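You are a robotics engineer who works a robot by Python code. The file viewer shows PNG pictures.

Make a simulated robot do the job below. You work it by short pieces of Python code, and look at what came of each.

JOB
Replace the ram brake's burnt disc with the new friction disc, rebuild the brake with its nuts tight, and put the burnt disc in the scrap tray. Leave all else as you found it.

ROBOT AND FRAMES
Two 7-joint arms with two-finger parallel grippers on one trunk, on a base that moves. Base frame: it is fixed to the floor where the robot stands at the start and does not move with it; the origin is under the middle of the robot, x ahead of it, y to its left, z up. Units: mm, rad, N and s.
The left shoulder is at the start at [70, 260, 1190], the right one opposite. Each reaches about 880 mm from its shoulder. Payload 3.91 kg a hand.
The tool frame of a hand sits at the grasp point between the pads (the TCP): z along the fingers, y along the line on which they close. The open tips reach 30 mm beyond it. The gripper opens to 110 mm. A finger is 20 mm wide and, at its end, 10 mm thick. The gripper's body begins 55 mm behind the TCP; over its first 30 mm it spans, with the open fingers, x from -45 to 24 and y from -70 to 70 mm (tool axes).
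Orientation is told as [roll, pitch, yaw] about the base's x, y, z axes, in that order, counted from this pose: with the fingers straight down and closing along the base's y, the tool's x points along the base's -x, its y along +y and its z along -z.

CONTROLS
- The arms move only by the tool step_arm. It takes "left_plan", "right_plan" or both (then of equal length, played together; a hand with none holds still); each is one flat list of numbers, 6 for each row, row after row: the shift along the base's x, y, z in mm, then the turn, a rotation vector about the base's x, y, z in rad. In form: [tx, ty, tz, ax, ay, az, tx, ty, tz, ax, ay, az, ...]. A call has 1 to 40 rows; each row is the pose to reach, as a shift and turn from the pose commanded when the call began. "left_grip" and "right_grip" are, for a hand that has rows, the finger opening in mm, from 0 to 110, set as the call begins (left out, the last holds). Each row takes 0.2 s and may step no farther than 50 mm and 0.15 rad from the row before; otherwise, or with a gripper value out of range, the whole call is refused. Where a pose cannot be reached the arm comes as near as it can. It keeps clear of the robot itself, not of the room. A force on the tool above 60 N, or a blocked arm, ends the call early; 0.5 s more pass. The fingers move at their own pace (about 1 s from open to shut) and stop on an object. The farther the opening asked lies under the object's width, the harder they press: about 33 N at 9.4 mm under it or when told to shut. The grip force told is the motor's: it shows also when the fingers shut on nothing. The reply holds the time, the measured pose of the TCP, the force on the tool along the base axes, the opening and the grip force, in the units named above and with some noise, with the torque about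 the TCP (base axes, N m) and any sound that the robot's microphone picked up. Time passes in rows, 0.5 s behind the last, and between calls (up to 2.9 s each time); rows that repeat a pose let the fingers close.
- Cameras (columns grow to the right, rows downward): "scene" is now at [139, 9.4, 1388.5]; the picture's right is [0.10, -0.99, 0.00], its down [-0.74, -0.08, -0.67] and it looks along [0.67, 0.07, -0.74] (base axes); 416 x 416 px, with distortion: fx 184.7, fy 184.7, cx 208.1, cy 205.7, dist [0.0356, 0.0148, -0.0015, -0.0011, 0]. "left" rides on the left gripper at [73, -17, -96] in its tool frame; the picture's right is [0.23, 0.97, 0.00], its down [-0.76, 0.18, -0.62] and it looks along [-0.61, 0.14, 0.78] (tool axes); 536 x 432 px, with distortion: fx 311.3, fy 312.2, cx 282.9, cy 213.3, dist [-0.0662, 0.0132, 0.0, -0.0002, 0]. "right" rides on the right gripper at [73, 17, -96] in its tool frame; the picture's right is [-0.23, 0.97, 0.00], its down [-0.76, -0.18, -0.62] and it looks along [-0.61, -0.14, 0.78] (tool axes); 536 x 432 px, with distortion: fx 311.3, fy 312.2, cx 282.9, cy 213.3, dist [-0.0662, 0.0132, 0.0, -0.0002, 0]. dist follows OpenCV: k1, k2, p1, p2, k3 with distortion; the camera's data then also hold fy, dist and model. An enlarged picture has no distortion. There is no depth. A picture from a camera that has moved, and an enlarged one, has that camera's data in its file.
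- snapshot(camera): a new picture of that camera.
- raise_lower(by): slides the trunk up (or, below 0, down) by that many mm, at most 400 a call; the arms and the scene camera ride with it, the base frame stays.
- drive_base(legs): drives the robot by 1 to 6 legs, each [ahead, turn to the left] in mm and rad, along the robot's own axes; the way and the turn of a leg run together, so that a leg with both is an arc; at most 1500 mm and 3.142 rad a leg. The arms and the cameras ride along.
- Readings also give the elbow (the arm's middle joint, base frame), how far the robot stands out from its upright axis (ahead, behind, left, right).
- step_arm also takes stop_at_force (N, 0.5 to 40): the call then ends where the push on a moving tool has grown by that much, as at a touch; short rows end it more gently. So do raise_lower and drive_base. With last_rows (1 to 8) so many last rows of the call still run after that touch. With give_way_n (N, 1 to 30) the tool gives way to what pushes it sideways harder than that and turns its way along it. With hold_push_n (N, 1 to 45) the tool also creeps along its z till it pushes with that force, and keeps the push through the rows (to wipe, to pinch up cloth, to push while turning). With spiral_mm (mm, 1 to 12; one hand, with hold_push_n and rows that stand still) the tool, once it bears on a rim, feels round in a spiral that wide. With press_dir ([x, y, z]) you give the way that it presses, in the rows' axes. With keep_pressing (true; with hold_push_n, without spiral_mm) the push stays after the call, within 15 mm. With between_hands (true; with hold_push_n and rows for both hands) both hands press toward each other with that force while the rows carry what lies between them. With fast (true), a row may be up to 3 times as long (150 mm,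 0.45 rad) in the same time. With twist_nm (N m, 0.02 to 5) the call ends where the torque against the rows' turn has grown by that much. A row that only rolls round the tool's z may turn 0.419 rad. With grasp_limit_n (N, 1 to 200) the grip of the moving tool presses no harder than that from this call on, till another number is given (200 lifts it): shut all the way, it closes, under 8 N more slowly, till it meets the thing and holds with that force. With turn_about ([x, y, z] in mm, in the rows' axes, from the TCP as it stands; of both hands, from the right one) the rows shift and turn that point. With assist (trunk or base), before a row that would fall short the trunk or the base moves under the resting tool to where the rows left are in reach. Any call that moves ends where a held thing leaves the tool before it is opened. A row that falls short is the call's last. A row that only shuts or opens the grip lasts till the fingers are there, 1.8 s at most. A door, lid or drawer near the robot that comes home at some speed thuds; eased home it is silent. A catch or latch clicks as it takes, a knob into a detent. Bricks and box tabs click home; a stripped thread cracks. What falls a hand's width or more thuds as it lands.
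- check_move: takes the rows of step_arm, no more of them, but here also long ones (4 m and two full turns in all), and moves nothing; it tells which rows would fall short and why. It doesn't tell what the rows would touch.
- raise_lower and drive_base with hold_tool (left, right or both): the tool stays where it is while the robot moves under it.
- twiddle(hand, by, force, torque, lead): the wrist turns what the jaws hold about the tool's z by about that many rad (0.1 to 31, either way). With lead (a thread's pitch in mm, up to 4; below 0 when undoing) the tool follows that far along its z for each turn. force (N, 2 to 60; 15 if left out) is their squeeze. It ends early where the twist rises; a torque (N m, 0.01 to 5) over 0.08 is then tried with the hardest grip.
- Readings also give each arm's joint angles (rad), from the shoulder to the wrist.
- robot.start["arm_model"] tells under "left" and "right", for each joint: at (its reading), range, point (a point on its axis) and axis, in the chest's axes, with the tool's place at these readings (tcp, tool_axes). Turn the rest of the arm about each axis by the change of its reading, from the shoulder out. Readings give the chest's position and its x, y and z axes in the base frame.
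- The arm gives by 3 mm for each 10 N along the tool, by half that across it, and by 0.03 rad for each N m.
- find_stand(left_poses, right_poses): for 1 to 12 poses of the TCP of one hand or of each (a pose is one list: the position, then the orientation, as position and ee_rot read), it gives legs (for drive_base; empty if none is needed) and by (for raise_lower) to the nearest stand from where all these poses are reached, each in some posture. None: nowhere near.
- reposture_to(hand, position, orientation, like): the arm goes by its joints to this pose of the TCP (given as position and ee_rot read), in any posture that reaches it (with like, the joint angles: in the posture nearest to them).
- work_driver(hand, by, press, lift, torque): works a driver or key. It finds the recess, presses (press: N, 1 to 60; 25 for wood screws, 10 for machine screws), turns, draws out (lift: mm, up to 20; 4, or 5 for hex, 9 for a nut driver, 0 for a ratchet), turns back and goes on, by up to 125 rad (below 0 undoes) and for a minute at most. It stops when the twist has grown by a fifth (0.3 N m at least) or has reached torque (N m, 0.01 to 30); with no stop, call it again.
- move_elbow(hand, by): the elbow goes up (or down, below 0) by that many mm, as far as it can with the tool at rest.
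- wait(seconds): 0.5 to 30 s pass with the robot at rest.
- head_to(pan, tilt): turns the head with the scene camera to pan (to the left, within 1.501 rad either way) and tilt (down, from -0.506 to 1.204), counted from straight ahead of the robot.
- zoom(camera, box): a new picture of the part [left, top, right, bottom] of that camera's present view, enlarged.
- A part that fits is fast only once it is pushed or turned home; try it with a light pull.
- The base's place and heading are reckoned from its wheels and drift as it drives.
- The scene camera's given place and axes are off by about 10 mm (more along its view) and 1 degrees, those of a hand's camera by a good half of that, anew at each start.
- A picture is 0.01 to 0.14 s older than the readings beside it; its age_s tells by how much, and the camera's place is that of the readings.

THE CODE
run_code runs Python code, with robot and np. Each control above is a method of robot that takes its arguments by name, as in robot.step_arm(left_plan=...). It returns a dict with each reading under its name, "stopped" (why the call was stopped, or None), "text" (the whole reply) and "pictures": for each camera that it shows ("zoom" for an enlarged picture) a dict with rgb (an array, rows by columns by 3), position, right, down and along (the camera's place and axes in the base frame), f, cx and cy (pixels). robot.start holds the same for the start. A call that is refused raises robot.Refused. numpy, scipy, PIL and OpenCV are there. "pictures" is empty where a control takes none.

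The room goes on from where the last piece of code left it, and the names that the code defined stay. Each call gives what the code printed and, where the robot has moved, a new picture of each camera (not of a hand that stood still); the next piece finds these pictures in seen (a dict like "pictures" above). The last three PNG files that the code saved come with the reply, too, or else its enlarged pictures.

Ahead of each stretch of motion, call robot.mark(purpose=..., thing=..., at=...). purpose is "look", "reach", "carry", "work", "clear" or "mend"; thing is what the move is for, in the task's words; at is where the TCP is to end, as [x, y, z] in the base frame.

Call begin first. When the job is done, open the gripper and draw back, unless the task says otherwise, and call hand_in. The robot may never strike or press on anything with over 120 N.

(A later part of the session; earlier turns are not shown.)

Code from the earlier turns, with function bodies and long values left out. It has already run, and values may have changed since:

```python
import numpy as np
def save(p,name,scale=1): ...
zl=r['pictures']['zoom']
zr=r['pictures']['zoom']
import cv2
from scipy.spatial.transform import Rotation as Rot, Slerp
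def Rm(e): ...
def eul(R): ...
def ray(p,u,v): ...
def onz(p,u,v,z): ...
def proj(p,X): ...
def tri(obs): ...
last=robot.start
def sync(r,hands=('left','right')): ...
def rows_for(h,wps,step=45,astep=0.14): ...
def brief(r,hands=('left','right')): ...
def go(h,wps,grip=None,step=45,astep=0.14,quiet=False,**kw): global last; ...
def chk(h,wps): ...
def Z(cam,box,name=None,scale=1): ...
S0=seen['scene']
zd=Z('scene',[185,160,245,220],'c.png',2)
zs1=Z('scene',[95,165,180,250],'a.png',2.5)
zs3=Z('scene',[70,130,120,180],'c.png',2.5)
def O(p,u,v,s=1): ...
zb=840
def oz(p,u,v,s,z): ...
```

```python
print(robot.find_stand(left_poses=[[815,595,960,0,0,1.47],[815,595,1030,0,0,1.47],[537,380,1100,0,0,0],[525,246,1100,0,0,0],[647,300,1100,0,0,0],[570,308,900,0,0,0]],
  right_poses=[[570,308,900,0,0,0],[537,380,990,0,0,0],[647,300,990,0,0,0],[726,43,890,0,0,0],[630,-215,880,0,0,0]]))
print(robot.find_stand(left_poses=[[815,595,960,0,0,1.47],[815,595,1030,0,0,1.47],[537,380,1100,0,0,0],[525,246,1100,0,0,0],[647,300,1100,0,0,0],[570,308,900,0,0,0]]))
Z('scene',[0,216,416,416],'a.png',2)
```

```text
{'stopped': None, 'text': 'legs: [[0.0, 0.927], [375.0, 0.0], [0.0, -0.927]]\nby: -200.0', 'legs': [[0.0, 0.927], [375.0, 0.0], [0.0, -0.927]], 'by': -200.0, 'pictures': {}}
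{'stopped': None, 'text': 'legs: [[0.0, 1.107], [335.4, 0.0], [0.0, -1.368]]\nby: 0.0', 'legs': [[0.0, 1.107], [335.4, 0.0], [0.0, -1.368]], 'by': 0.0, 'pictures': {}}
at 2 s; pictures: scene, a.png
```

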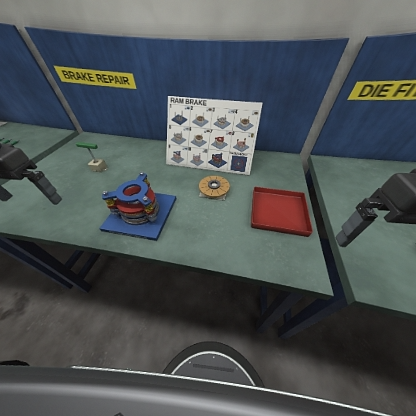

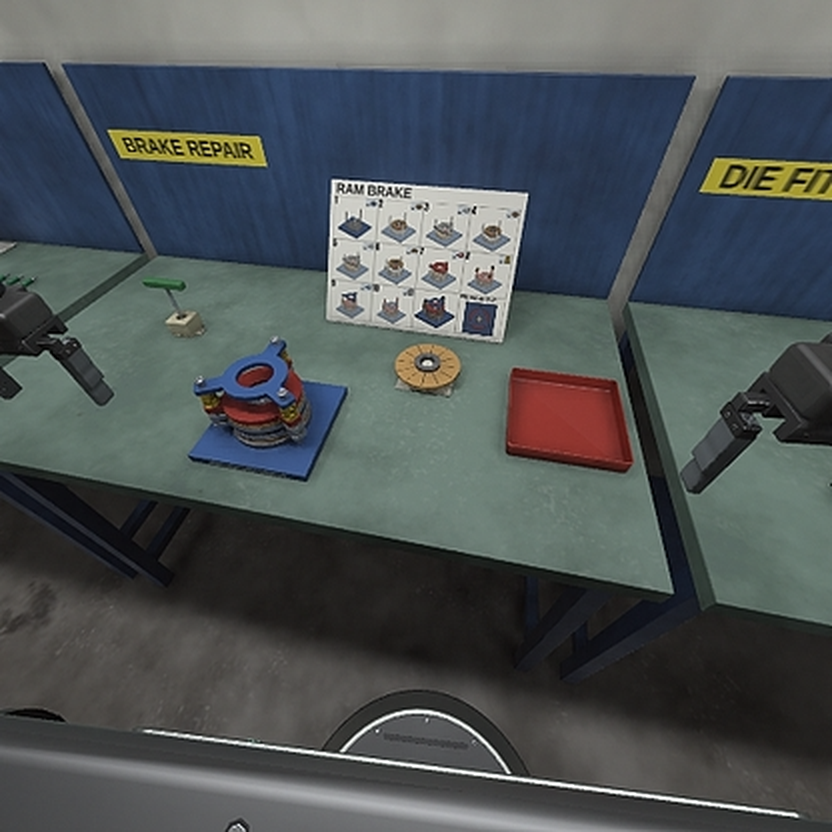

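```python
from scipy.optimize import least_squares
AM=robot.start['arm_model']
def fk(h,q,allp=False):
    m=AM[h]; R=np.eye(3); t=np.zeros(3); pts=[]
    for i in range(7):
        a=np.array(m['axis'][i],float); a/=np.linalg.norm(a); p=np.array(m['point'][i],float)
        pts.append(R@p+t)
        Ri=cv2.Rodrigues(a*(q[i]-m['at'][i]))[0]
        t=R@(p-Ri@p)+t; R=R@Ri
    T=np.array(m['tool_axes'],float).T
    out=(R@np.array(m['tcp'])+t,R@T)
    return out+(pts,) if allp else out
print(fk('right',last['right_joint angles'])[0]+np.array(last['chest position']),eul(fk('right',last['right_joint angles'])[1])*1000)
def ik(h,p,R,stand=(0,0,0,0),q0=None,margin=0.03,tries=4):
    Rb=Rot.from_euler('z',stand[2]).as_matrix(); pc=Rb.T@(np.array(p,float)-np.array([stand[0],stand[1],1190+stand[3]])); Rc=Rb.T@R
    rg=np.array(AM[h]['range']); lo=rg[:,0]+margin; hi=rg[:,1]-margin
    def res(q,qq):
        a,B=fk(h,q); return np.r_[a-pc,300*Rot.from_matrix(B@Rc.T).as_rotvec(),0.3*(q-qq)]
    best=None; rng=np.random.default_rng(0)
    for k in range(tries):
        qq=np.clip(np.array(q0 if q0 is not None else AM[h]['at'],float),lo+1e-3,hi-1e-3)
        if k: qq=qq.copy(); qq[6]=rng.uniform(lo[6],hi[6]); qq[:6]=np.clip(qq[:6]+rng.normal(0,.5,6),lo[:6]+1e-3,hi[:6]-1e-3)
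        s=least_squares(res,qq,bounds=(lo,hi),args=(qq,),max_nfev=60)
        e=np.linalg.norm(s.fun[:6])
        if best is None or e<best[0]: best=(e,s.x)
        if e<0.5: break
    return best
np.set_printoptions(precision=2,suppress=True,linewidth=170)
LP=[[815,595,960],[815,595,1030],[537,380,1100],[525,246,1100],[647,300,1100],[570,308,900],[726,43,890],[530,560,860]]
RP=[[570,308,900],[537,380,990],[647,300,990],[726,43,890],[630,-215,880],[520,50,860]]
for st in [(120,170,0,0),(150,250,0,0),(150,250,0,-100),(160,280,-0.1,-100),(150,300,-0.1,0)]:
    print(st)
    for h,PP in (('left',LP),('right',RP)):
        for P in PP:
            e,q=ik(h,P,Rm([0,0,0]),st); print('  ',h,P,round(e,1),q)
```

```text
[ 328.6 -258.9 1145.9] [4.6 0.8 0.6]
(120, 170, 0, 0)
   left [815, 595, 960] 68.4 [-1.12  2.54  0.65  1.23 -0.91  0.5   2.25]
   left [815, 595, 1030] 61.3 [-1.12  2.54  0.88  1.11 -1.2   0.48  2.07]
   left [537, 380, 1100] 35.9 [-0.96  2.54  1.36  2.09 -1.44  0.55  2.97]
   left [525, 246, 1100] 128.0 [-1.12  2.54  1.58  2.08 -1.41  0.51  2.97]
   left [647, 300, 1100] 89.2 [-1.12  2.54  1.49  1.95 -1.39  0.37  2.97]
   left [570, 308, 900] 102.7 [-1.12  2.54  0.88  2.17 -0.83  0.08  2.97]
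   left [726, 43, 890] 334.8 [-1.12  2.54  1.01  2.05 -0.63  0.1   2.97]
   left [530, 560, 860] 0.0 [-1.07  2.32  0.46  2.13 -0.78 -0.06  2.66]
   right [570, 308, 900] 8.6 [ 1.76 -0.37 -1.94  1.34 -1.16  0.26 -2.97]
   right [537, 380, 990] 50.4 [ 1.82 -0.37 -1.65  1.37 -1.34  0.25 -2.94]
   right [647, 300, 990] 12.9 [ 1.82 -0.37 -1.79  0.98 -1.41  0.36  2.93]
   right [726, 43, 890] 0.0 [ 1.61  0.18 -1.81  1.19 -1.37  0.12  2.59]
   right [630, -215, 880] 0.0 [ 1.61  0.88 -1.8   1.72 -1.37 -0.    2.4 ]
   right [520, 50, 860] 0.0 [ 1.57  0.3  -1.84  2.12 -1.34 -0.13 -2.9 ]
(150, 250, 0, 0)
   left [815, 595, 960] 63.7 [-1.12  2.54  0.8   1.43 -0.98  0.39  2.4 ]
   left [815, 595, 1030] 54.6 [-1.12  2.54  1.02  1.32 -1.26  0.4   2.28]
   left [537, 380, 1100] 96.2 [-1.06  2.54  1.52  2.1  -1.44  0.56  2.97]
   left [525, 246, 1100] 195.4 [-1.12  2.54  1.56  2.12 -1.25  0.51  2.97]
   left [647, 300, 1100] 141.3 [-1.12  2.54  1.5   1.99 -1.28  0.4   2.97]
   left [570, 308, 900] 161.8 [-1.12  2.54  0.9   2.24 -0.74  0.06  2.97]
   left [726, 43, 890] 390.1 [-1.12  2.54  1.04  2.1  -0.57  0.08  2.97]
   left [530, 560, 860] 0.4 [-1.12  2.54  0.5   2.3  -0.72 -0.18  2.97]
   right [570, 308, 900] 0.0 [ 1.73 -0.17 -1.86  1.68 -1.24  0.12 -2.86]
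   right [537, 380, 990] 0.0 [ 1.93 -0.34 -1.74  1.58 -1.28  0.33 -2.77]
   right [647, 300, 990] 0.0 [ 2.06 -0.2  -2.11  1.51 -0.96  0.52 -2.97]
   right [726, 43, 890] 0.0 [ 1.62  0.41 -1.79  1.46 -1.38  0.06  2.62]
   right [630, -215, 880] 0.0 [ 1.63  1.06 -1.82  1.71 -1.37 -0.    2.22]
   right [520, 50, 860] 0.0 [ 1.53  0.53 -1.8   2.33 -1.41 -0.2  -2.93]
(150, 250, 0, -100)
   left [815, 595, 960] 54.7 [-1.12  2.54  1.12  1.28 -1.37  0.38  2.22]
   left [815, 595, 1030] 67.5 [-1.03  2.54  1.14  1.26 -1.44  0.42  2.19]
   left [537, 380, 1100] 86.7 [-0.77  2.54  1.47  2.05 -1.44  0.79  2.97]
   left [525, 246, 1100] 194.8 [-0.91  2.54  1.63  2.04 -1.36  0.74  2.97]
   left [647, 300, 1100] 149.5 [-0.97  2.54  1.57  1.93 -1.37  0.56  2.97]
   left [570, 308, 900] 144.7 [-1.12  2.54  1.23  2.14 -1.04  0.3   2.97]
   left [726, 43, 890] 365.9 [-1.12  2.54  1.19  2.06 -0.69  0.16  2.97]
   left [530, 560, 860] 10.4 [-0.77  2.54  0.42  2.38 -0.7   0.08  2.97]
   right [570, 308, 900] 0.0 [ 1.91 -0.14 -1.72  1.72 -1.33  0.3  -2.84]
   right [537, 380, 990] 0.0 [ 2.13 -0.31 -1.63  1.52 -1.35  0.54 -2.83]
   right [647, 300, 990] 0.0 [ 2.29 -0.2  -2.13  1.48 -0.91  0.76 -2.97]
   right [726, 43, 890] 0.0 [ 1.84  0.41 -1.83  1.51 -1.44  0.25  2.66]
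   right [630, -215, 880] 0.0 [ 2.02  1.04 -2.06  1.78 -1.44  0.2   2.27]
   right [520, 50, 860] 0.0 [ 1.77  0.55 -1.68  2.44 -1.44  0.11 -2.82]
(160, 280, -0.1, -100)
   left [815, 595, 960] 16.4 [-1.11  2.54  1.07  1.25 -1.44  0.42  2.26]
   left [815, 595, 1030] 34.6 [-0.95  2.54  0.98  1.29 -1.44  0.52  2.26]
   left [537, 380, 1100] 100.9 [-0.7   2.54  1.4   2.04 -1.44  0.86  2.97]
   left [525, 246, 1100] 202.6 [-0.91  2.54  1.64  2.   -1.44  0.77  2.97]
   left [647, 300, 1100] 139.6 [-0.96  2.54  1.57  1.9  -1.44  0.6   2.97]
   left [570, 308, 900] 153.0 [-1.12  2.54  1.21  2.11 -1.07  0.34  2.97]
   left [726, 43, 890] 350.1 [-1.12  2.54  1.18  2.01 -0.7   0.18  2.97]
   left [530, 560, 860] 29.4 [-0.67  2.54  0.2   2.48 -0.54 -0.    2.97]
   right [570, 308, 900] 0.0 [ 1.92 -0.17 -1.71  1.74 -1.32  0.3  -2.89]
   right [537, 380, 990] 0.0 [ 2.14 -0.33 -1.6   1.56 -1.34  0.54 -2.86]
   right [647, 300, 990] 0.0 [ 2.34 -0.25 -2.16  1.5  -0.8   0.79 -2.97]
   right [726, 43, 890] 0.0 [ 1.83  0.33 -1.83  1.43 -1.44  0.27  2.55]
   right [630, -215, 880] 0.0 [ 1.95  0.93 -2.    1.65 -1.44  0.21  2.15]
   right [520, 50, 860] 0.0 [ 1.77  0.53 -1.69  2.39 -1.44  0.11 -2.95]
(150, 300, -0.1, 0)
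   left [815, 595, 960] 36.9 [-1.12  2.54  0.79  1.44 -1.02  0.4   2.5 ]
   left [815, 595, 1030] 27.6 [-1.12  2.54  1.02  1.33 -1.32  0.41  2.35]
   left [537, 380, 1100] 122.5 [-1.05  2.54  1.5   2.06 -1.44  0.59  2.97]
   left [525, 246, 1100] 215.8 [-1.12  2.54  1.54  2.07 -1.26  0.52  2.97]
   left [647, 300, 1100] 148.4 [-1.12  2.54  1.49  1.94 -1.3   0.43  2.97]
   left [570, 308, 900] 177.0 [-1.12  2.54  0.86  2.21 -0.69  0.06  2.97]
   left [726, 43, 890] 391.4 [-1.12  2.54  1.01  2.06 -0.56  0.09  2.97]
   left [530, 560, 860] 28.3 [-1.09  2.54  0.35  2.36 -0.55 -0.24  2.97]
   right [570, 308, 900] 0.0 [ 1.73 -0.15 -1.86  1.72 -1.24  0.11 -2.94]
   right [537, 380, 990] 0.0 [ 1.92 -0.31 -1.72  1.66 -1.28  0.31 -2.82]
   right [647, 300, 990] 0.0 [ 2.15 -0.24 -2.24  1.55 -0.76  0.57 -2.97]
   right [726, 43, 890] 0.0 [ 1.62  0.35 -1.81  1.32 -1.36  0.1   2.45]
   right [630, -215, 880] 0.0 [ 1.63  0.94 -1.84  1.49 -1.35  0.05  2.02]
   right [520, 50, 860] 22.4 [ 1.46  0.63 -1.69  2.18 -1.44 -0.16  2.97]
at 2 s; pictures: none, as the robot has not moved
```

```python
qn=[2.0,0.5,-1.8,2.0,-1.3,0.3,0]
print(ik('left',[421,472,1094],Rm([0,0,0]),q0=qn,tries=10))
for st in [(120,170,0,0),(150,250,0,0),(150,250,0,-100),(150,250,-0.1,-100)]:
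    print(st)
    for P in LP:
        e,q=ik('left',P,Rm([0,0,0]),st,q0=[2.0,0.5,-1.8,2.0,-1.3,0.3,2.5],tries=6); print('  ',P,round(e,1),q, (fk('left',q,True)[2][3]).round())
```

```text
(np.float64(0.0012064888796619831), array([ 2.62,  1.01, -2.48,  1.96, -1.44,  0.47,  2.31]))
(120, 170, 0, 0)
   [815, 595, 960] 6.8 [ 1.73  0.28 -2.54  0.46 -1.21  0.88  1.85] [438. 346.  33.]
   [815, 595, 1030] 14.8 [ 1.86  0.28 -2.54  0.5  -1.33  0.89  1.78] [431. 348.  79.]
   [537, 380, 1100] 14.0 [ 2.66  0.29 -2.54  2.25 -0.59  0.53 -2.97] [261. 350. 315.]
   [525, 246, 1100] 0.0 [ 2.13  0.24 -1.64  2.08 -1.35  0.51 -2.83] [388. 319. 198.]
   [647, 300, 1100] 0.0 [ 2.1   0.28 -1.83  1.64 -1.44  0.5   2.9 ] [395. 334. 181.]
   [570, 308, 900] 0.0 [ 2.04  0.15 -2.41  2.05 -0.71  0.11 -2.97] [417. 296. 149.]
   [726, 43, 890] 44.1 [ 1.64 -0.37 -2.01  0.77 -1.19  0.36  2.78] [412.  96.  12.]
   [530, 560, 860] 0.0 [ 1.72  1.03 -2.06  2.11 -1.22 -0.11  2.61] [287. 571.  19.]
(150, 250, 0, 0)
   [815, 595, 960] 0.0 [ 1.84  0.37 -2.26  0.94 -1.23  0.54  2.15] [423. 375.  77.]
   [815, 595, 1030] 0.0 [ 1.97  0.33 -2.36  0.92 -1.28  0.69  2.12] [415. 361. 122.]
   [537, 380, 1100] 0.0 [ 2.09  0.39 -1.54  2.24 -1.44  0.51 -2.82] [384. 374. 180.]
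   [525, 246, 1100] 0.0 [ 2.06  0.02 -1.5   1.98 -1.44  0.48 -2.7 ] [402. 237. 182.]
   [647, 300, 1100] 0.0 [ 2.41 -0.   -2.28  1.74 -0.74  0.72 -2.97] [339. 236. 267.]
   [570, 308, 900] 0.0 [ 1.64  0.15 -1.76  1.98 -1.38 -0.   -2.89] [448. 286.  22.]
   [726, 43, 890] 82.1 [ 1.55 -0.37 -1.71  0.84 -1.28  0.06  2.8 ] [411.  94. -10.]
   [530, 560, 860] 0.0 [ 1.65  0.86 -1.97  2.3  -1.28 -0.19  2.97] [338. 528.   8.]
(150, 250, 0, -100)
   [815, 595, 960] 0.0 [ 2.04  0.29 -2.47  0.92 -1.23  0.8   2.13] [409. 350. 145.]
   [815, 595, 1030] 4.8 [ 2.09  0.2  -2.54  0.72 -1.44  0.95  1.9 ] [407. 318. 164.]
   [537, 380, 1100] 0.0 [ 2.43  0.38 -1.71  2.07 -1.32  0.79 -2.97] [309. 371. 273.]
   [525, 246, 1100] 0.0 [ 2.32  0.04 -1.51  1.82 -1.44  0.74 -2.86] [347. 244. 259.]
   [647, 300, 1100] 0.0 [ 2.33  0.06 -1.86  1.47 -1.44  0.78  2.92] [351. 253. 256.]
   [570, 308, 900] 0.0 [ 1.84  0.17 -1.63  2.03 -1.44  0.23 -2.84] [435. 294.  99.]
   [726, 43, 890] 80.5 [ 1.82 -0.37 -1.83  0.94 -1.23  0.36  2.95] [403.  95.  76.]
   [530, 560, 860] 11.9 [ 2.29  0.71 -2.54  2.37 -0.89  0.09  2.97] [310. 495. 177.]
(150, 250, -0.1, -100)
   [815, 595, 960] 0.0 [ 2.05  0.51 -2.27  1.04 -1.4   0.58  2.11] [382. 424. 140.]
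   [815, 595, 1030] 0.0 [ 2.2   0.39 -2.53  0.96 -1.37  0.85  2.04] [374. 387. 188.]
   [537, 380, 1100] 0.0 [ 2.39  0.49 -1.6   2.17 -1.44  0.8  -2.89] [309. 410. 254.]
   [525, 246, 1100] 0.0 [ 2.32  0.14 -1.51  1.92 -1.44  0.75 -2.75] [347. 281. 259.]
   [647, 300, 1100] 0.0 [ 2.64  0.06 -2.4   1.72 -0.68  0.96 -2.97] [271. 262. 322.]
   [570, 308, 900] 0.0 [ 1.84  0.28 -1.63  2.15 -1.44  0.23 -2.74] [429. 335.  99.]
   [726, 43, 890] 50.0 [ 1.85 -0.37 -1.96  0.87 -1.23  0.49  2.97] [402.  96.  82.]
   [530, 560, 860] 17.0 [ 2.33  0.91 -2.54  2.44 -1.01  0.07  2.97] [265. 548. 152.]
at 2 s; pictures: none, as the robot has not moved
```

```python
st=(150,285,0,0)
for h,PP,yaw,q7 in (('left',[[815,595,960],[815,595,1040],[537,380,1120],[525,246,1120],[647,300,1120],[510,385,900],[560,560,870]],-1.67,1.2),('right',[[570,308,900],[537,380,990],[647,300,990],[510,230,900],[570,308,1040],[726,43,890],[630,-215,880],[520,50,860]],-2,-1)):
    for P in PP:
        e,q=ik(h,P,Rm([0,0,yaw]),st,q0=[2.0,0.3,-1.8,2.0,-1.2,0.3,q7],tries=3); print(h,P,round(e,1),q)
robot.mark(purpose='look',thing='floor on the left, before driving to the brake',at=[421,472,1094])
r=robot.head_to(pan=1.2,tilt=0.8); brief(r,[])
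```

```text
left [815, 595, 960] 0.0 [ 1.86  0.32 -2.29  1.   -1.17  0.56  0.6 ]
left [815, 595, 1040] 0.0 [ 2.02  0.27 -2.42  0.99 -1.19  0.74  0.58]
left [537, 380, 1120] 0.0 [ 2.22  0.29 -1.65  2.16 -1.29  0.57  1.82]
left [525, 246, 1120] 0.0 [ 2.18 -0.06 -1.57  1.86 -1.33  0.57  1.89]
left [647, 300, 1120] 0.0 [ 2.15  0.02 -1.79  1.53 -1.39  0.59  1.41]
left [510, 385, 900] 0.0 [ 1.77  0.19 -1.93  2.29 -1.2  -0.06  1.96]
left [560, 560, 870] 0.0 [ 1.74  0.71 -2.07  2.21 -1.19 -0.12  1.35]
right [570, 308, 900] 0.0 [ 1.76 -0.09 -1.91  1.8  -1.18  0.11 -0.83]
right [537, 380, 990] 0.0 [ 1.95 -0.25 -1.76  1.72 -1.23  0.32 -0.72]
right [647, 300, 990] 0.0 [ 1.94 -0.06 -1.9   1.56 -1.22  0.37 -1.08]
right [510, 230, 900] 0.0 [ 1.77  0.06 -1.91  2.19 -1.19 -0.03 -0.62]
right [570, 308, 1040] 0.0 [ 2.04 -0.04 -1.74  1.83 -1.26  0.4  -0.82]
right [726, 43, 890] 0.0 [ 1.8   0.43 -2.16  1.54 -1.09  0.22 -1.61]
right [630, -215, 880] 0.0 [ 1.9   1.04 -2.28  1.67 -1.14  0.12 -2.12]
right [520, 50, 860] 0.0 [ 1.69  0.59 -2.06  2.34 -1.19 -0.21 -1.03]
t=3.7 stopped=None
at 4 s; pictures: scene
```

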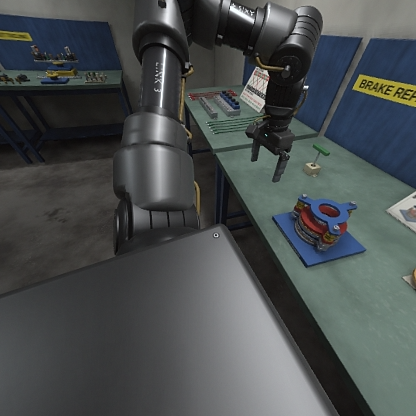

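```python
S1=seen['scene']
robot.mark(purpose='reach',thing='stand in front of the ram brake',at=[571,757,1094])
th=float(np.arctan2(285,150))
r=robot.drive_base(legs=[[0,th],[322,0],[0,-th]]); print(r['text']); sync(r)
r=robot.head_to(pan=0.05,tilt=0.95); last=r; sync(r); print(r['text'])
```

```text
t: 11.5
left_position: [594.2, 745.1, 1094.7]
left_ee_rot: [0.0, 0.0, -0.026]
left_force: [-0.4, 0.7, 0.0]
left_ft_torque: [0.0, 0.01, -0.01]
left_grip_width: 110.0
left_finger_force: 0.0
left_joint angles: [-0.377, 2.274, 0.347, 1.977, -1.173, 0.536, 2.346]
left_elbow: [365.1, 817.1, 1412.7]
right_position: [483.4, 15.4, 1145.5]
right_ee_rot: [-0.001, 0.0, -0.026]
right_force: [0.4, -0.5, -0.7]
right_ft_torque: [0.05, 0.0, 0.0]
right_grip_width: 109.8
right_finger_force: 0.0
right_joint angles: [2.534, 0.757, -1.852, 2.478, -1.25, 0.735, -2.969]
right_elbow: [394.9, -223.9, 1424.9]
trunk travel left (down, up): [-699.0, 241.0]
robot x, y, heading: [160.4, 284.4, -0.025]
stands out: [476.0, 284.0, 627.0, 571.0]
chest position: [160.5, 281.9, 1189.7]
chest axes: [[0.9997, -0.0258, 0.0], [0.0258, 0.9997, -0.0005], [0.0, 0.0005, 1.0]]
head pan, tilt: [1.199, 0.798]
t: 13.2
left_position: [594.0, 744.9, 1094.8]
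left_ee_rot: [0.0, 0.0, -0.026]
left_force: [0.3, 0.7, 0.1]
left_ft_torque: [0.0, 0.01, 0.0]
left_grip_width: 110.0
left_finger_force: 0.1
left_joint angles: [-0.377, 2.274, 0.347, 1.977, -1.173, 0.536, 2.346]
left_elbow: [365.1, 817.1, 1412.7]
right_position: [483.7, 15.1, 1145.4]
right_ee_rot: [0.0, -0.001, -0.024]
right_force: [-0.3, -0.1, 0.3]
right_ft_torque: [-0.01, 0.01, 0.0]
right_grip_width: 109.8
right_finger_force: 0.0
right_joint angles: [2.534, 0.757, -1.852, 2.478, -1.25, 0.735, -2.969]
right_elbow: [394.5, -223.3, 1427.8]
trunk travel left (down, up): [-699.0, 241.0]
robot x, y, heading: [160.4, 284.4, -0.023]
stands out: [476.0, 284.0, 626.0, 572.0]
chest position: [160.7, 281.4, 1189.7]
chest axes: [[0.9997, -0.025, -0.0001], [0.025, 0.9997, -0.0001], [0.0001, 0.0001, 1.0]]
head pan, tilt: [0.054, 0.949]
at 13 s; pictures: scene, right, left
```

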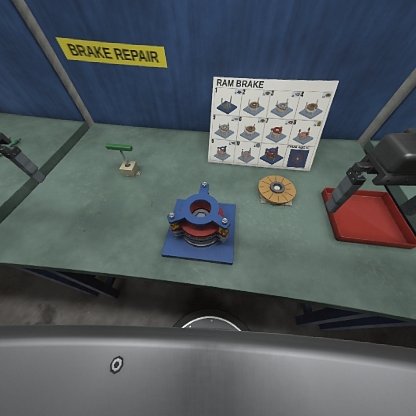

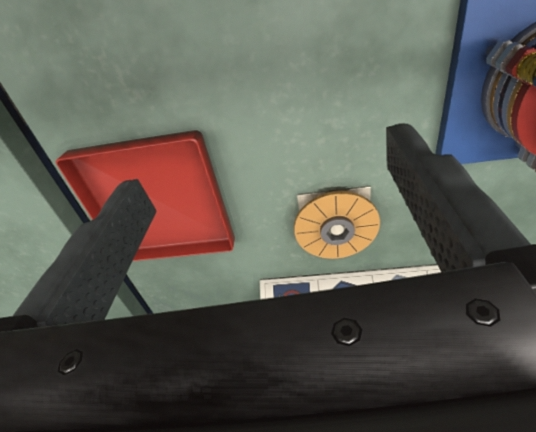

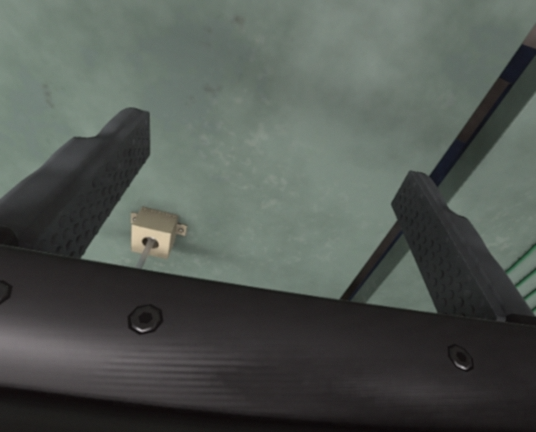

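```python
S2=seen['scene']; RR2=seen['right']; LL2=seen['left']
s2a=Z('scene',[156,180,242,266],'a.png',2.5)
s2b=Z('scene',[98,130,150,182],'b.png',2.5)
l2a=Z('left',[110,185,210,275],'c.png',2)
print({k:v for k,v in s2a.items() if k!='rgb'})
```

```text
{'position': array([ 292.5,  283.8, 1377.6]), 'right': array([ 0.03, -1.  ,  0.  ]), 'down': array([-0.81, -0.02, -0.58]), 'along': array([ 0.58,  0.02, -0.81]), 'f': 895.9, 'cx': 251.6, 'cy': 124.2, 'age_s': 0.032}
at 13 s; pictures: a.png, b.png, c.png
```

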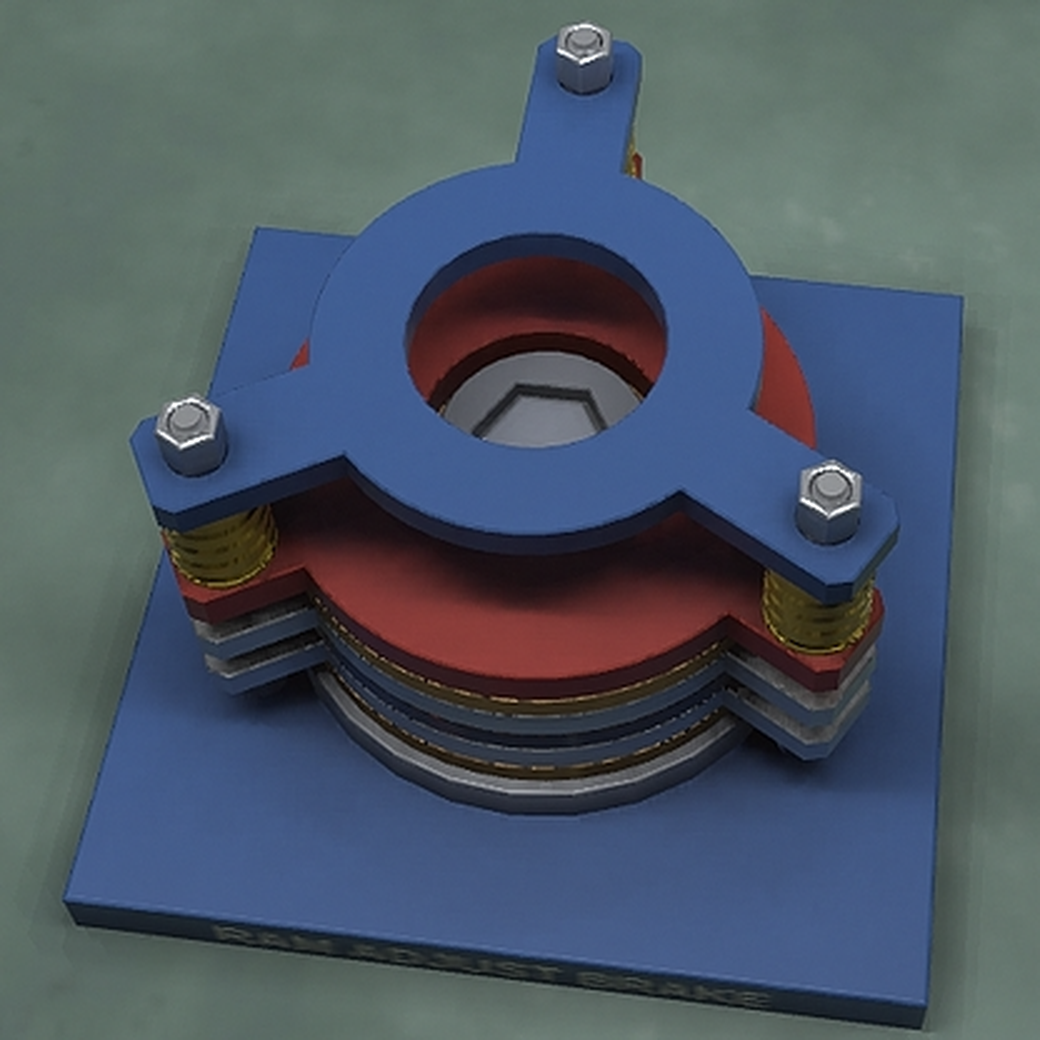

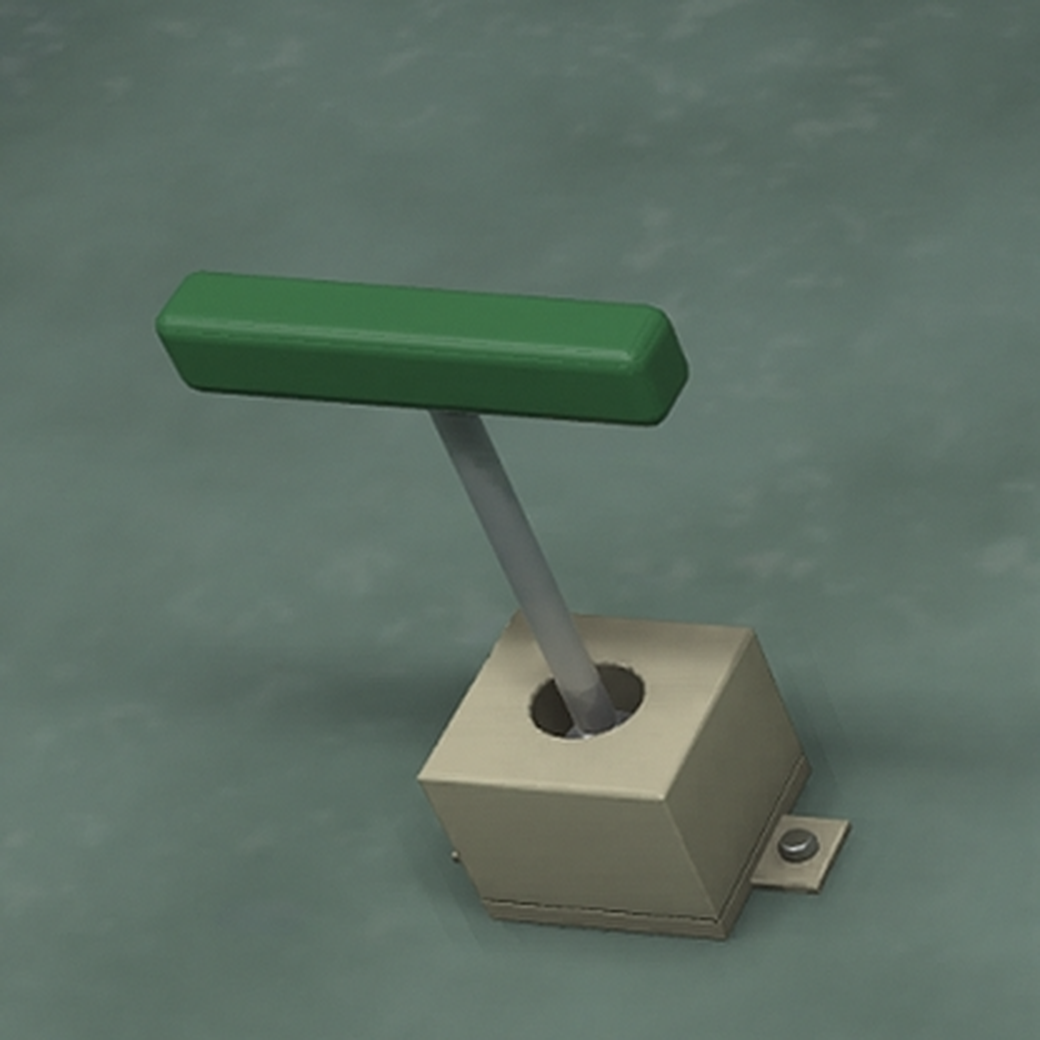

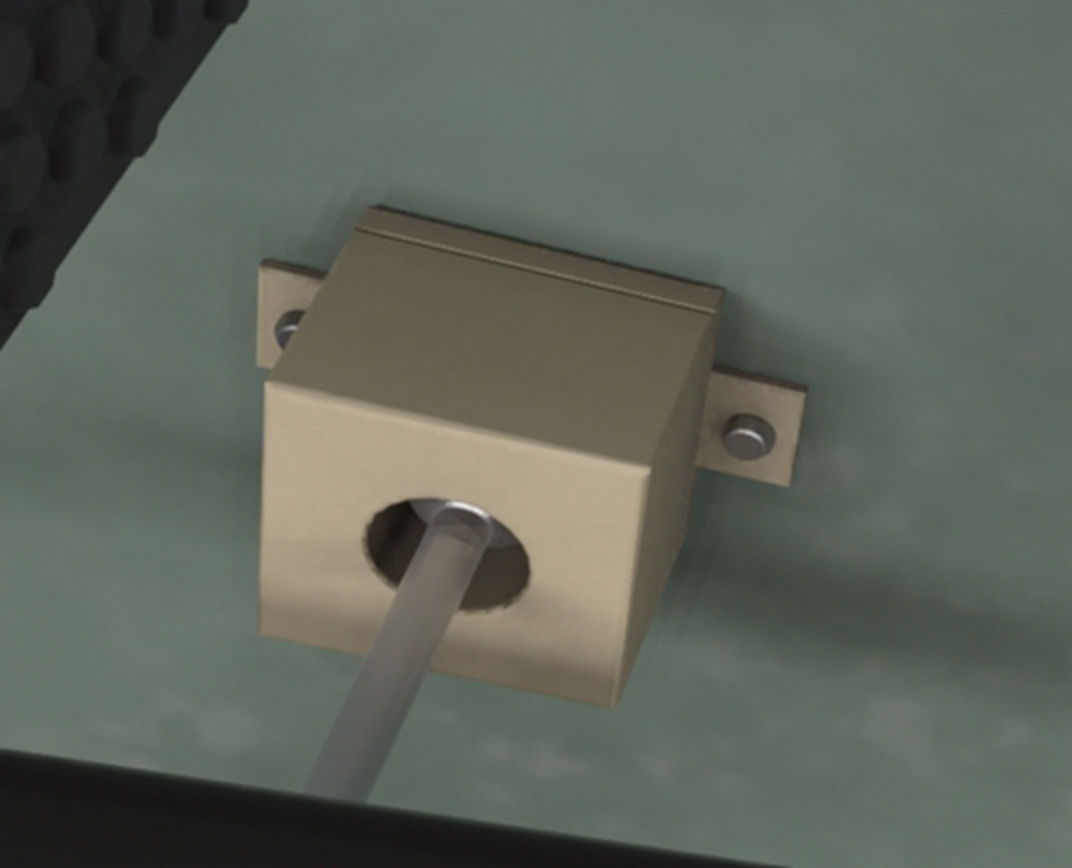

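```python
s2c=Z('scene',[250,165,304,219],'a.png',2.5)
r2a=Z('right',[285,175,395,265],'b.png',2)
r2b=Z('right',[416,10,536,180],'c.png',2)
```

```text
at 13 s; pictures: a.png, b.png, c.png
```

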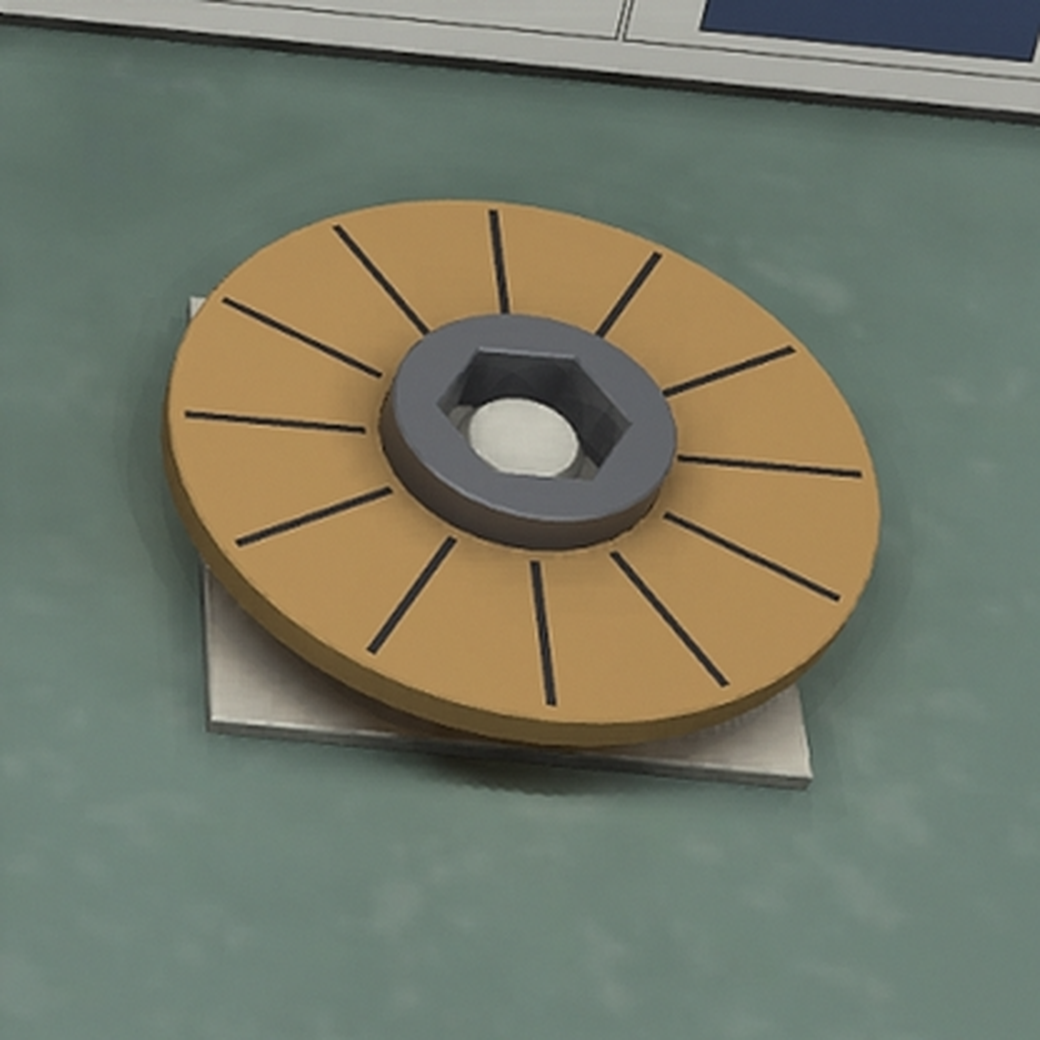

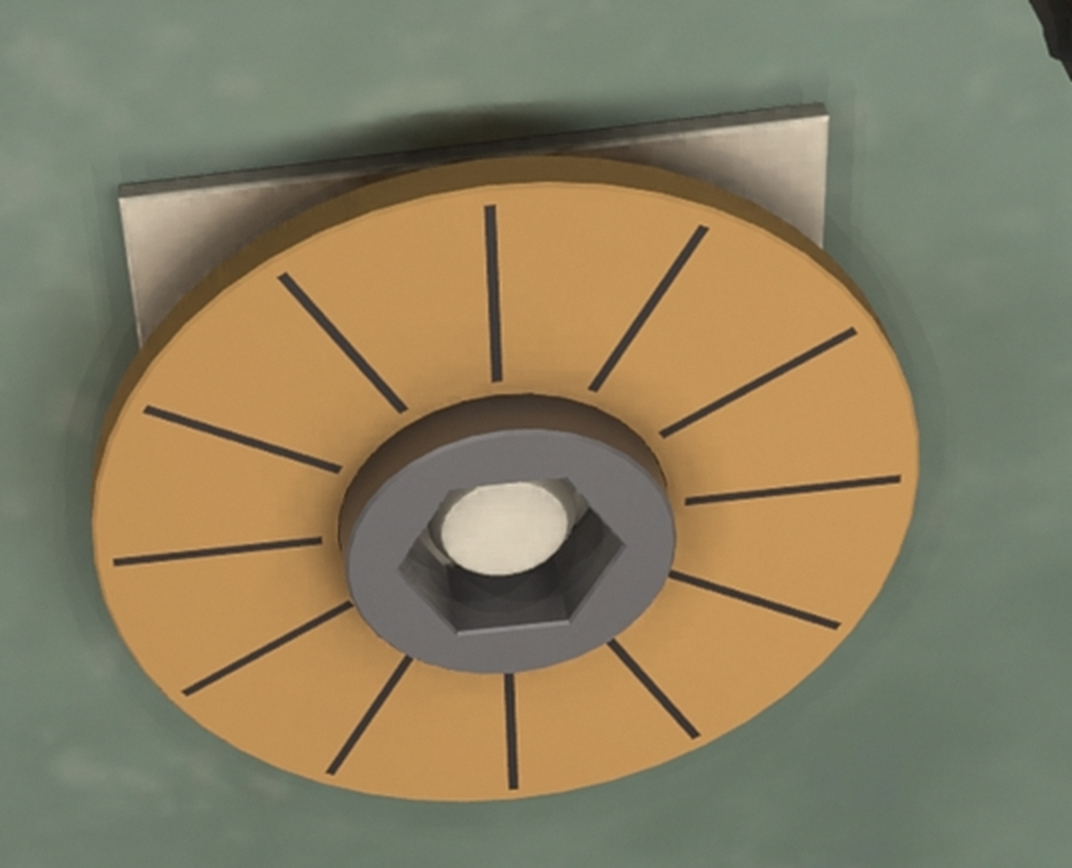

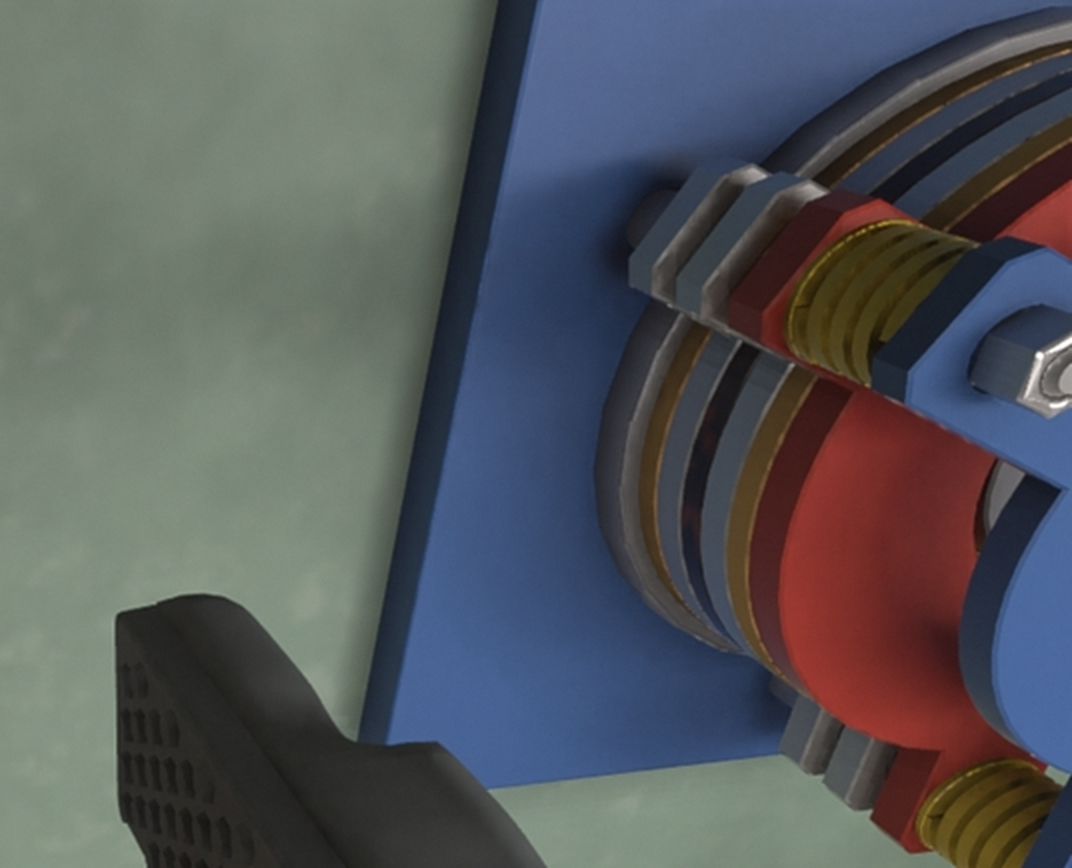

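```python
OBS=[]  # (picture, cam, stand, name, u, v, sigma)
def add(p,cam,stand,s,pts,sig=1.0):
    for n,(u,v) in pts.items(): OBS.append((p,cam,stand,n,(u+.5)/s-.5,(v+.5)/s-.5,sig))
add(zl,'left',0,2,dict(nA=(551,691),bFL=(823,322),bFR=(58,63),bBL=(706,773),bFRb=(98,53),bFLb=(826,307)))
add(zs1,'scene',0,2.5,dict(nA=(122,331),nB=(606,404),nC=(563,93),bFL=(58,773),bFR=(742,896),bBR=(978,376),bFLb=(82,806),bFRb=(750,926)))
add(s2a,'scene',1,2.5,dict(nA=(189,416),nB=(830,485),nC=(584,40),bFL=(64,900),bFR=(927,1005),bBR=(963,297),bBL=(256,227),bFLb=(76,923),bFRb=(922,1028)))
add(zs3,'scene',0,2.5,dict(hFL=(366,712),hFR=(563,736),hBR=(688,613),hFRb=(633,872),hFLb=(445,848),hand=(341,300)),1.5)
add(s2b,'scene',1,2.5,dict(hFL=(418,778),hFR=(665,798),hBR=(753,628),hBL=(516,612),hFRb=(725,939),hFLb=(493,918),hand=(413,314)),1.5)
add(l2a,'left',1,2,dict(hFL=(648,468),hFR=(267,383),hBR=(260,631),hBL=(616,707),hFRb=(371,206),hFLb=(725,290)),2)
add(zd,'scene',0,2,dict(sFL=(193,503),sFR=(551,549),xBL=(385,292),xBR=(443,296),xR=(462,335),xL=(348,318),gF=(366,485),gB=(439,223),gL=(207,322),gR=(606,372)))
add(s2c,'scene',1,2.5,dict(sFL=(210,722),sFR=(811,779),xBL=(478,348),xBR=(578,357),xR=(633,425),xL=(437,406),gF=(552,705),gB=(493,211),gL=(185,414),gR=(861,474)))
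add(r2a,'right',1,2,dict(sFL=(829,116),sFR=(119,198),xBL=(568,622),xBR=(457,632),xR=(398,567),xL=(626,544),gF=(490,206),gB=(514,789),gL=(900,479),gR=(114,563)),1.5)
add(zr,'right',0,1,dict(sFL=(393,170),sFR=(133,190),gF=(271,212)),1.5)
add(r2b,'right',1,2,dict(nB=(1076,374)),3)
SAMEZ=[['bFL','bFR','bBL','bBR'],['bFLb','bFRb','hFRb','hFLb'],['nA','nB','nC'],['hFL','hFR','hBR','hBL'],['sFL','sFR'],['xBL','xBR','xR','xL'],['gF','gB','gL','gR']]
CAL={c:np.zeros(6) for c in ['scene','left','right']}; PT={}; ST0=np.zeros(3)
def corr(p,c6,st=None,d6=None):
    A=np.stack([p['right'],p['down'],p['along']],1).astype(float)
    U,_,Vt=np.linalg.svd(A); A=U@Vt
    pos=np.array(p['position'],float)+A@c6[:3]; A=A@cv2.Rodrigues(np.array(c6[3:6],float))[0]
    if d6 is not None: pos=pos+d6[:3]; A=cv2.Rodrigues(np.array(d6[3:],float))[0]@A
    if st is not None:
        Rz=cv2.Rodrigues(np.array([0,0,st[2]],float))[0]; pos=Rz@pos+np.r_[st[:2],0]; A=Rz@A
    q=dict(p); q.update(position=pos,right=A[:,0],down=A[:,1],along=A[:,2]); return q
def C(p,cam): return corr(p,CAL[cam])
EXTRA=[]
def BA(verbose=True,pn=(0.6,0.0015)):
    global ST0
    names=sorted({o[3] for o in OBS}); pics=[]
    for o in OBS:
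        if not any(o[0] is p[0] for p in pics): pics.append((o[0],o[1],o[2]))
    for n in names:
        if n not in PT:
            ob=[(C(o[0],o[1]),o[4],o[5]) for o in OBS if o[3]==n]
            PT[n]=tri(ob)[0] if len(ob)>1 else onz(*ob[0],900)
    grp=[[o for o in OBS if o[0] is p[0]] for p in pics]
    cams=['scene','left','right']; N=len(names); idx={n:i for i,n in enumerate(names)}
    x0=np.r_[np.concatenate([CAL[c] for c in cams]),ST0,np.concatenate([PT[n] for n in names]),np.zeros(6*len(pics))]
    sc=np.r_[np.tile([1,1,1,.002,.002,.002],3),[1,1,.002],np.ones(3*N),np.tile([1,1,1,.002,.002,.002],len(pics))]
    def res(x,parts=False):
        P=x[21:21+3*N].reshape(-1,3); D=x[21+3*N:].reshape(-1,6); out=[]
        for k,(p,cam,stn) in enumerate(pics):
            q=corr(p,x[6*cams.index(cam):6*cams.index(cam)+6],x[18:21] if stn==0 else None,D[k])
            g=grp[k]; uv=proj(q,P[[idx[o[3]] for o in g]])
            out.append(((uv-np.array([[o[4],o[5]] for o in g]))/np.array([[o[6]] for o in g])).ravel())
        if parts: return out
        out.append(x[0:6]/[7,7,12,.014,.014,.014]); out.append(x[6:12]/[4,4,6,.008,.008,.008]); out.append(x[12:18]/[4,4,6,.008,.008,.008])
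        out.append(x[18:21]/[10,10,.02]); out.append((D/([pn[0]]*3+[pn[1]]*3)).ravel())
        for g in SAMEZ:
            z=np.array([P[idx[n],2] for n in g if n in idx]); out.append((z-z.mean())/0.3)
        for f in EXTRA: out.append(np.atleast_1d(f({n:P[i] for n,i in idx.items()})))
        return np.concatenate(out)
    s=least_squares(res,x0,x_scale=sc,loss='soft_l1',f_scale=2,max_nfev=40)
    x=s.x
    for i,c in enumerate(cams): CAL[c]=x[6*i:6*i+6].copy()
    ST0=x[18:21].copy()
    for n,i in idx.items(): PT[n]=x[21+3*i:24+3*i].copy()
    cov=np.linalg.pinv(s.jac.T@s.jac); sd=np.sqrt(np.diag(cov))
    if verbose:
        print('cost',round(s.cost,1),'st0',ST0[:2],ST0[2]*1000)
        for i,c in enumerate(cams): print(c,CAL[c][:3],CAL[c][3:]*1000,'sd',sd[6*i:6*i+3],sd[6*i+3:6*i+6]*1000)
        print('rms',[round(float(np.sqrt(np.mean(o**2))),1) for o in res(x,True)])
        for n,i in idx.items():
            if verbose is True or n in verbose: print(n,PT[n],sd[21+3*i:24+3*i])
BA()
```

```text
cost 11.0 st0 [ 8.69 -0.18] 2.085258134451854
scene [  3.29  -1.61 -20.71] [ 6.61 -1.53 14.42] sd [3.67 3.41 4.47] [4.39 4.08 4.05]
left [-1.91  1.2   5.2 ] [-3.46  1.01 -2.33] sd [3.51 3.08 4.69] [4.87 5.71 4.8 ]
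right [ 1.96 -2.37 -1.86] [ 1.38  7.73 -3.18] sd [3.54 3.27 4.33] [5.35 5.99 4.75]
rms [0.4, 0.4, 0.4, 0.1, 0.2, 0.2, 0.4, 0.2, 0.3, 0.2, 0.0]
bBL [694.04 404.24 868.26] [4.25 3.49 4.66]
bBR [670.42 195.15 868.27] [4.34 3.43 4.65]
bFL [484.86 428.05 868.22] [3.6  3.34 4.65]
bFLb [484.91 427.72 852.88] [3.64 3.34 4.7 ]
bFR [461.82 217.55 868.24] [3.7  3.3  4.64]
bFRb [461.38 217.88 852.94] [3.72 3.31 4.69]
gB [802.12  33.39 878.37] [5.18 3.97 5.14]
gF [677.04  47.13 878.4 ] [4.45 3.73 5.13]
gL [746.69 103.09 878.36] [4.71 3.69 5.13]
gR [732.83 -22.54 878.39] [4.88 4.06 5.14]
hBL [870.28 636.89 891.2 ] [4.96 3.99 4.6 ]
hBR [865.09 587.19 891.16] [4.86 3.88 4.6 ]
hFL [820.97 642.26 891.21] [4.67 3.88 4.59]
hFLb [821.04 642.39 852.86] [4.77 3.94 4.7 ]
hFR [815.89 592.61 891.13] [4.6  3.78 4.59]
hFRb [815.44 593.   852.92] [4.71 3.82 4.7 ]
hand [842.36 613.24 982.98] [5.74 4.52 4.96]
nA [546.02 384.27 990.88] [3.5  3.17 4.22]
nB [530.33 246.12 990.79] [3.57 3.22 4.22]
nC [657.29 301.66 990.78] [3.88 3.29 4.23]
sFL [691.04 101.31 853.75] [4.48 3.65 5.24]
sFR [679.08  -8.64 853.76] [4.63 3.97 5.24]
xBL [755.99  47.54 887.18] [4.86 3.83 5.11]
xBR [753.93  29.32 887.29] [4.88 3.88 5.11]
xL [741.34  58.27 887.24] [4.75 3.78 5.11]
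xR [736.84  22.44 887.25] [4.79 3.88 5.11]
at 13 s; pictures: none, as the robot has not moved
```

```python
ST=(160.5,282,-0.024,0)
c2=C(s2b,'scene')
a=oz(c2,160,320,2.5,982);b=oz(c2,635,358,2.5,982);c=oz(c2,197,272,2.5,982);d=oz(c2,660,306,2.5,982)
print(a,b,c,d,np.arctan2(*(a-b)[:2]),np.arctan2(*(c-d)[:2]))
P=[825,625,1085]
e,q=ik('left',P,Rm([0,0,-1.68]),ST,q0=[2.0,0.4,-2.1,1.0,-1.2,0.6,0.6],margin=0.08); print(e,q)
robot.mark(purpose='reach',thing='nut driver',at=P)
try:
    r=robot.reposture_to(hand='left',position=P,orientation=[0,0,-1.68],like=[float(x) for x in q]); last=r; print(r['text']); sync(r)
except robot.Refused as ex: print('refused',ex)
```

```text
[842.14 659.32 982.  ] [831.67 570.52 982.  ] [856.19 657.31 982.  ] [846.58 569.93 982.  ] 0.11730307744007364 0.10949349113212245
0.0008141646927273023 [ 2.06  0.31 -2.42  0.88 -1.36  0.78  0.37]
t: 19.2
left_position: [824.0, 626.7, 1084.6]
left_ee_rot: [-0.001, 0.003, -1.681]
left_force: [-0.4, -0.9, -0.1]
left_ft_torque: [0.0, 0.0, 0.01]
left_grip_width: 110.0
left_finger_force: 0.1
left_joint angles: [2.103, 0.309, -2.498, 0.941, -1.272, 0.834, 0.433]
left_elbow: [571.0, 629.8, 1349.0]
right_position: [483.8, 15.2, 1145.4]
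right_ee_rot: [0.0, -0.001, -0.024]
right_force: [0.1, 0.8, 0.0]
right_ft_torque: [0.0, 0.04, -0.02]
right_grip_width: 109.8
right_finger_force: 0.0
right_joint angles: [2.543, 0.756, -1.85, 2.471, -1.253, 0.745, -2.974]
right_elbow: [390.9, -219.2, 1420.7]
trunk travel left (down, up): [-699.0, 241.0]
robot x, y, heading: [160.4, 284.4, -0.023]
stands out: [726.0, 284.0, 461.0, 571.0]
chest position: [162.6, 282.3, 1185.0]
chest axes: [[0.9997, -0.025, -0.0001], [0.025, 0.9997, -0.0002], [0.0002, 0.0002, 1.0]]
head pan, tilt: [0.052, 0.949]
at 19 s; pictures: scene, left
```

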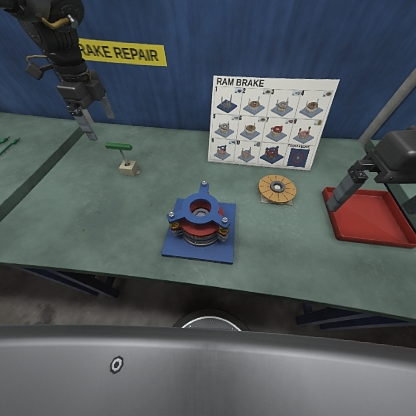

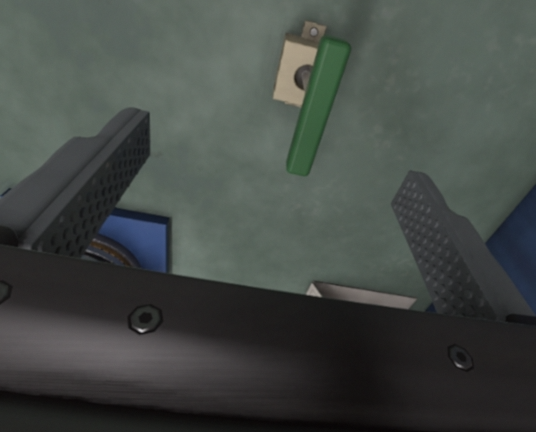

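```python
L3=seen['left']
l3a=Z('left',[215,10,415,185],'a.png',2)
l3b=Z('left',[90,190,210,290],'b.png',2)
print(proj(C(l3a,'left'),[PT[n] for n in ['hFL','hFR','hFLb','hand']])*2, proj(C(l3b,'left'),[PT['bBL']])*2)
s3a=Z('scene',[50,60,150,160],'c.png',2.5)
```

```text
[[374.33 214.46]
 [317.8  492.51]
 [374.74 172.4 ]
 [501.82 604.1 ]] [[699.32 335.31]]
at 19 s; pictures: a.png, b.png, c.png
```

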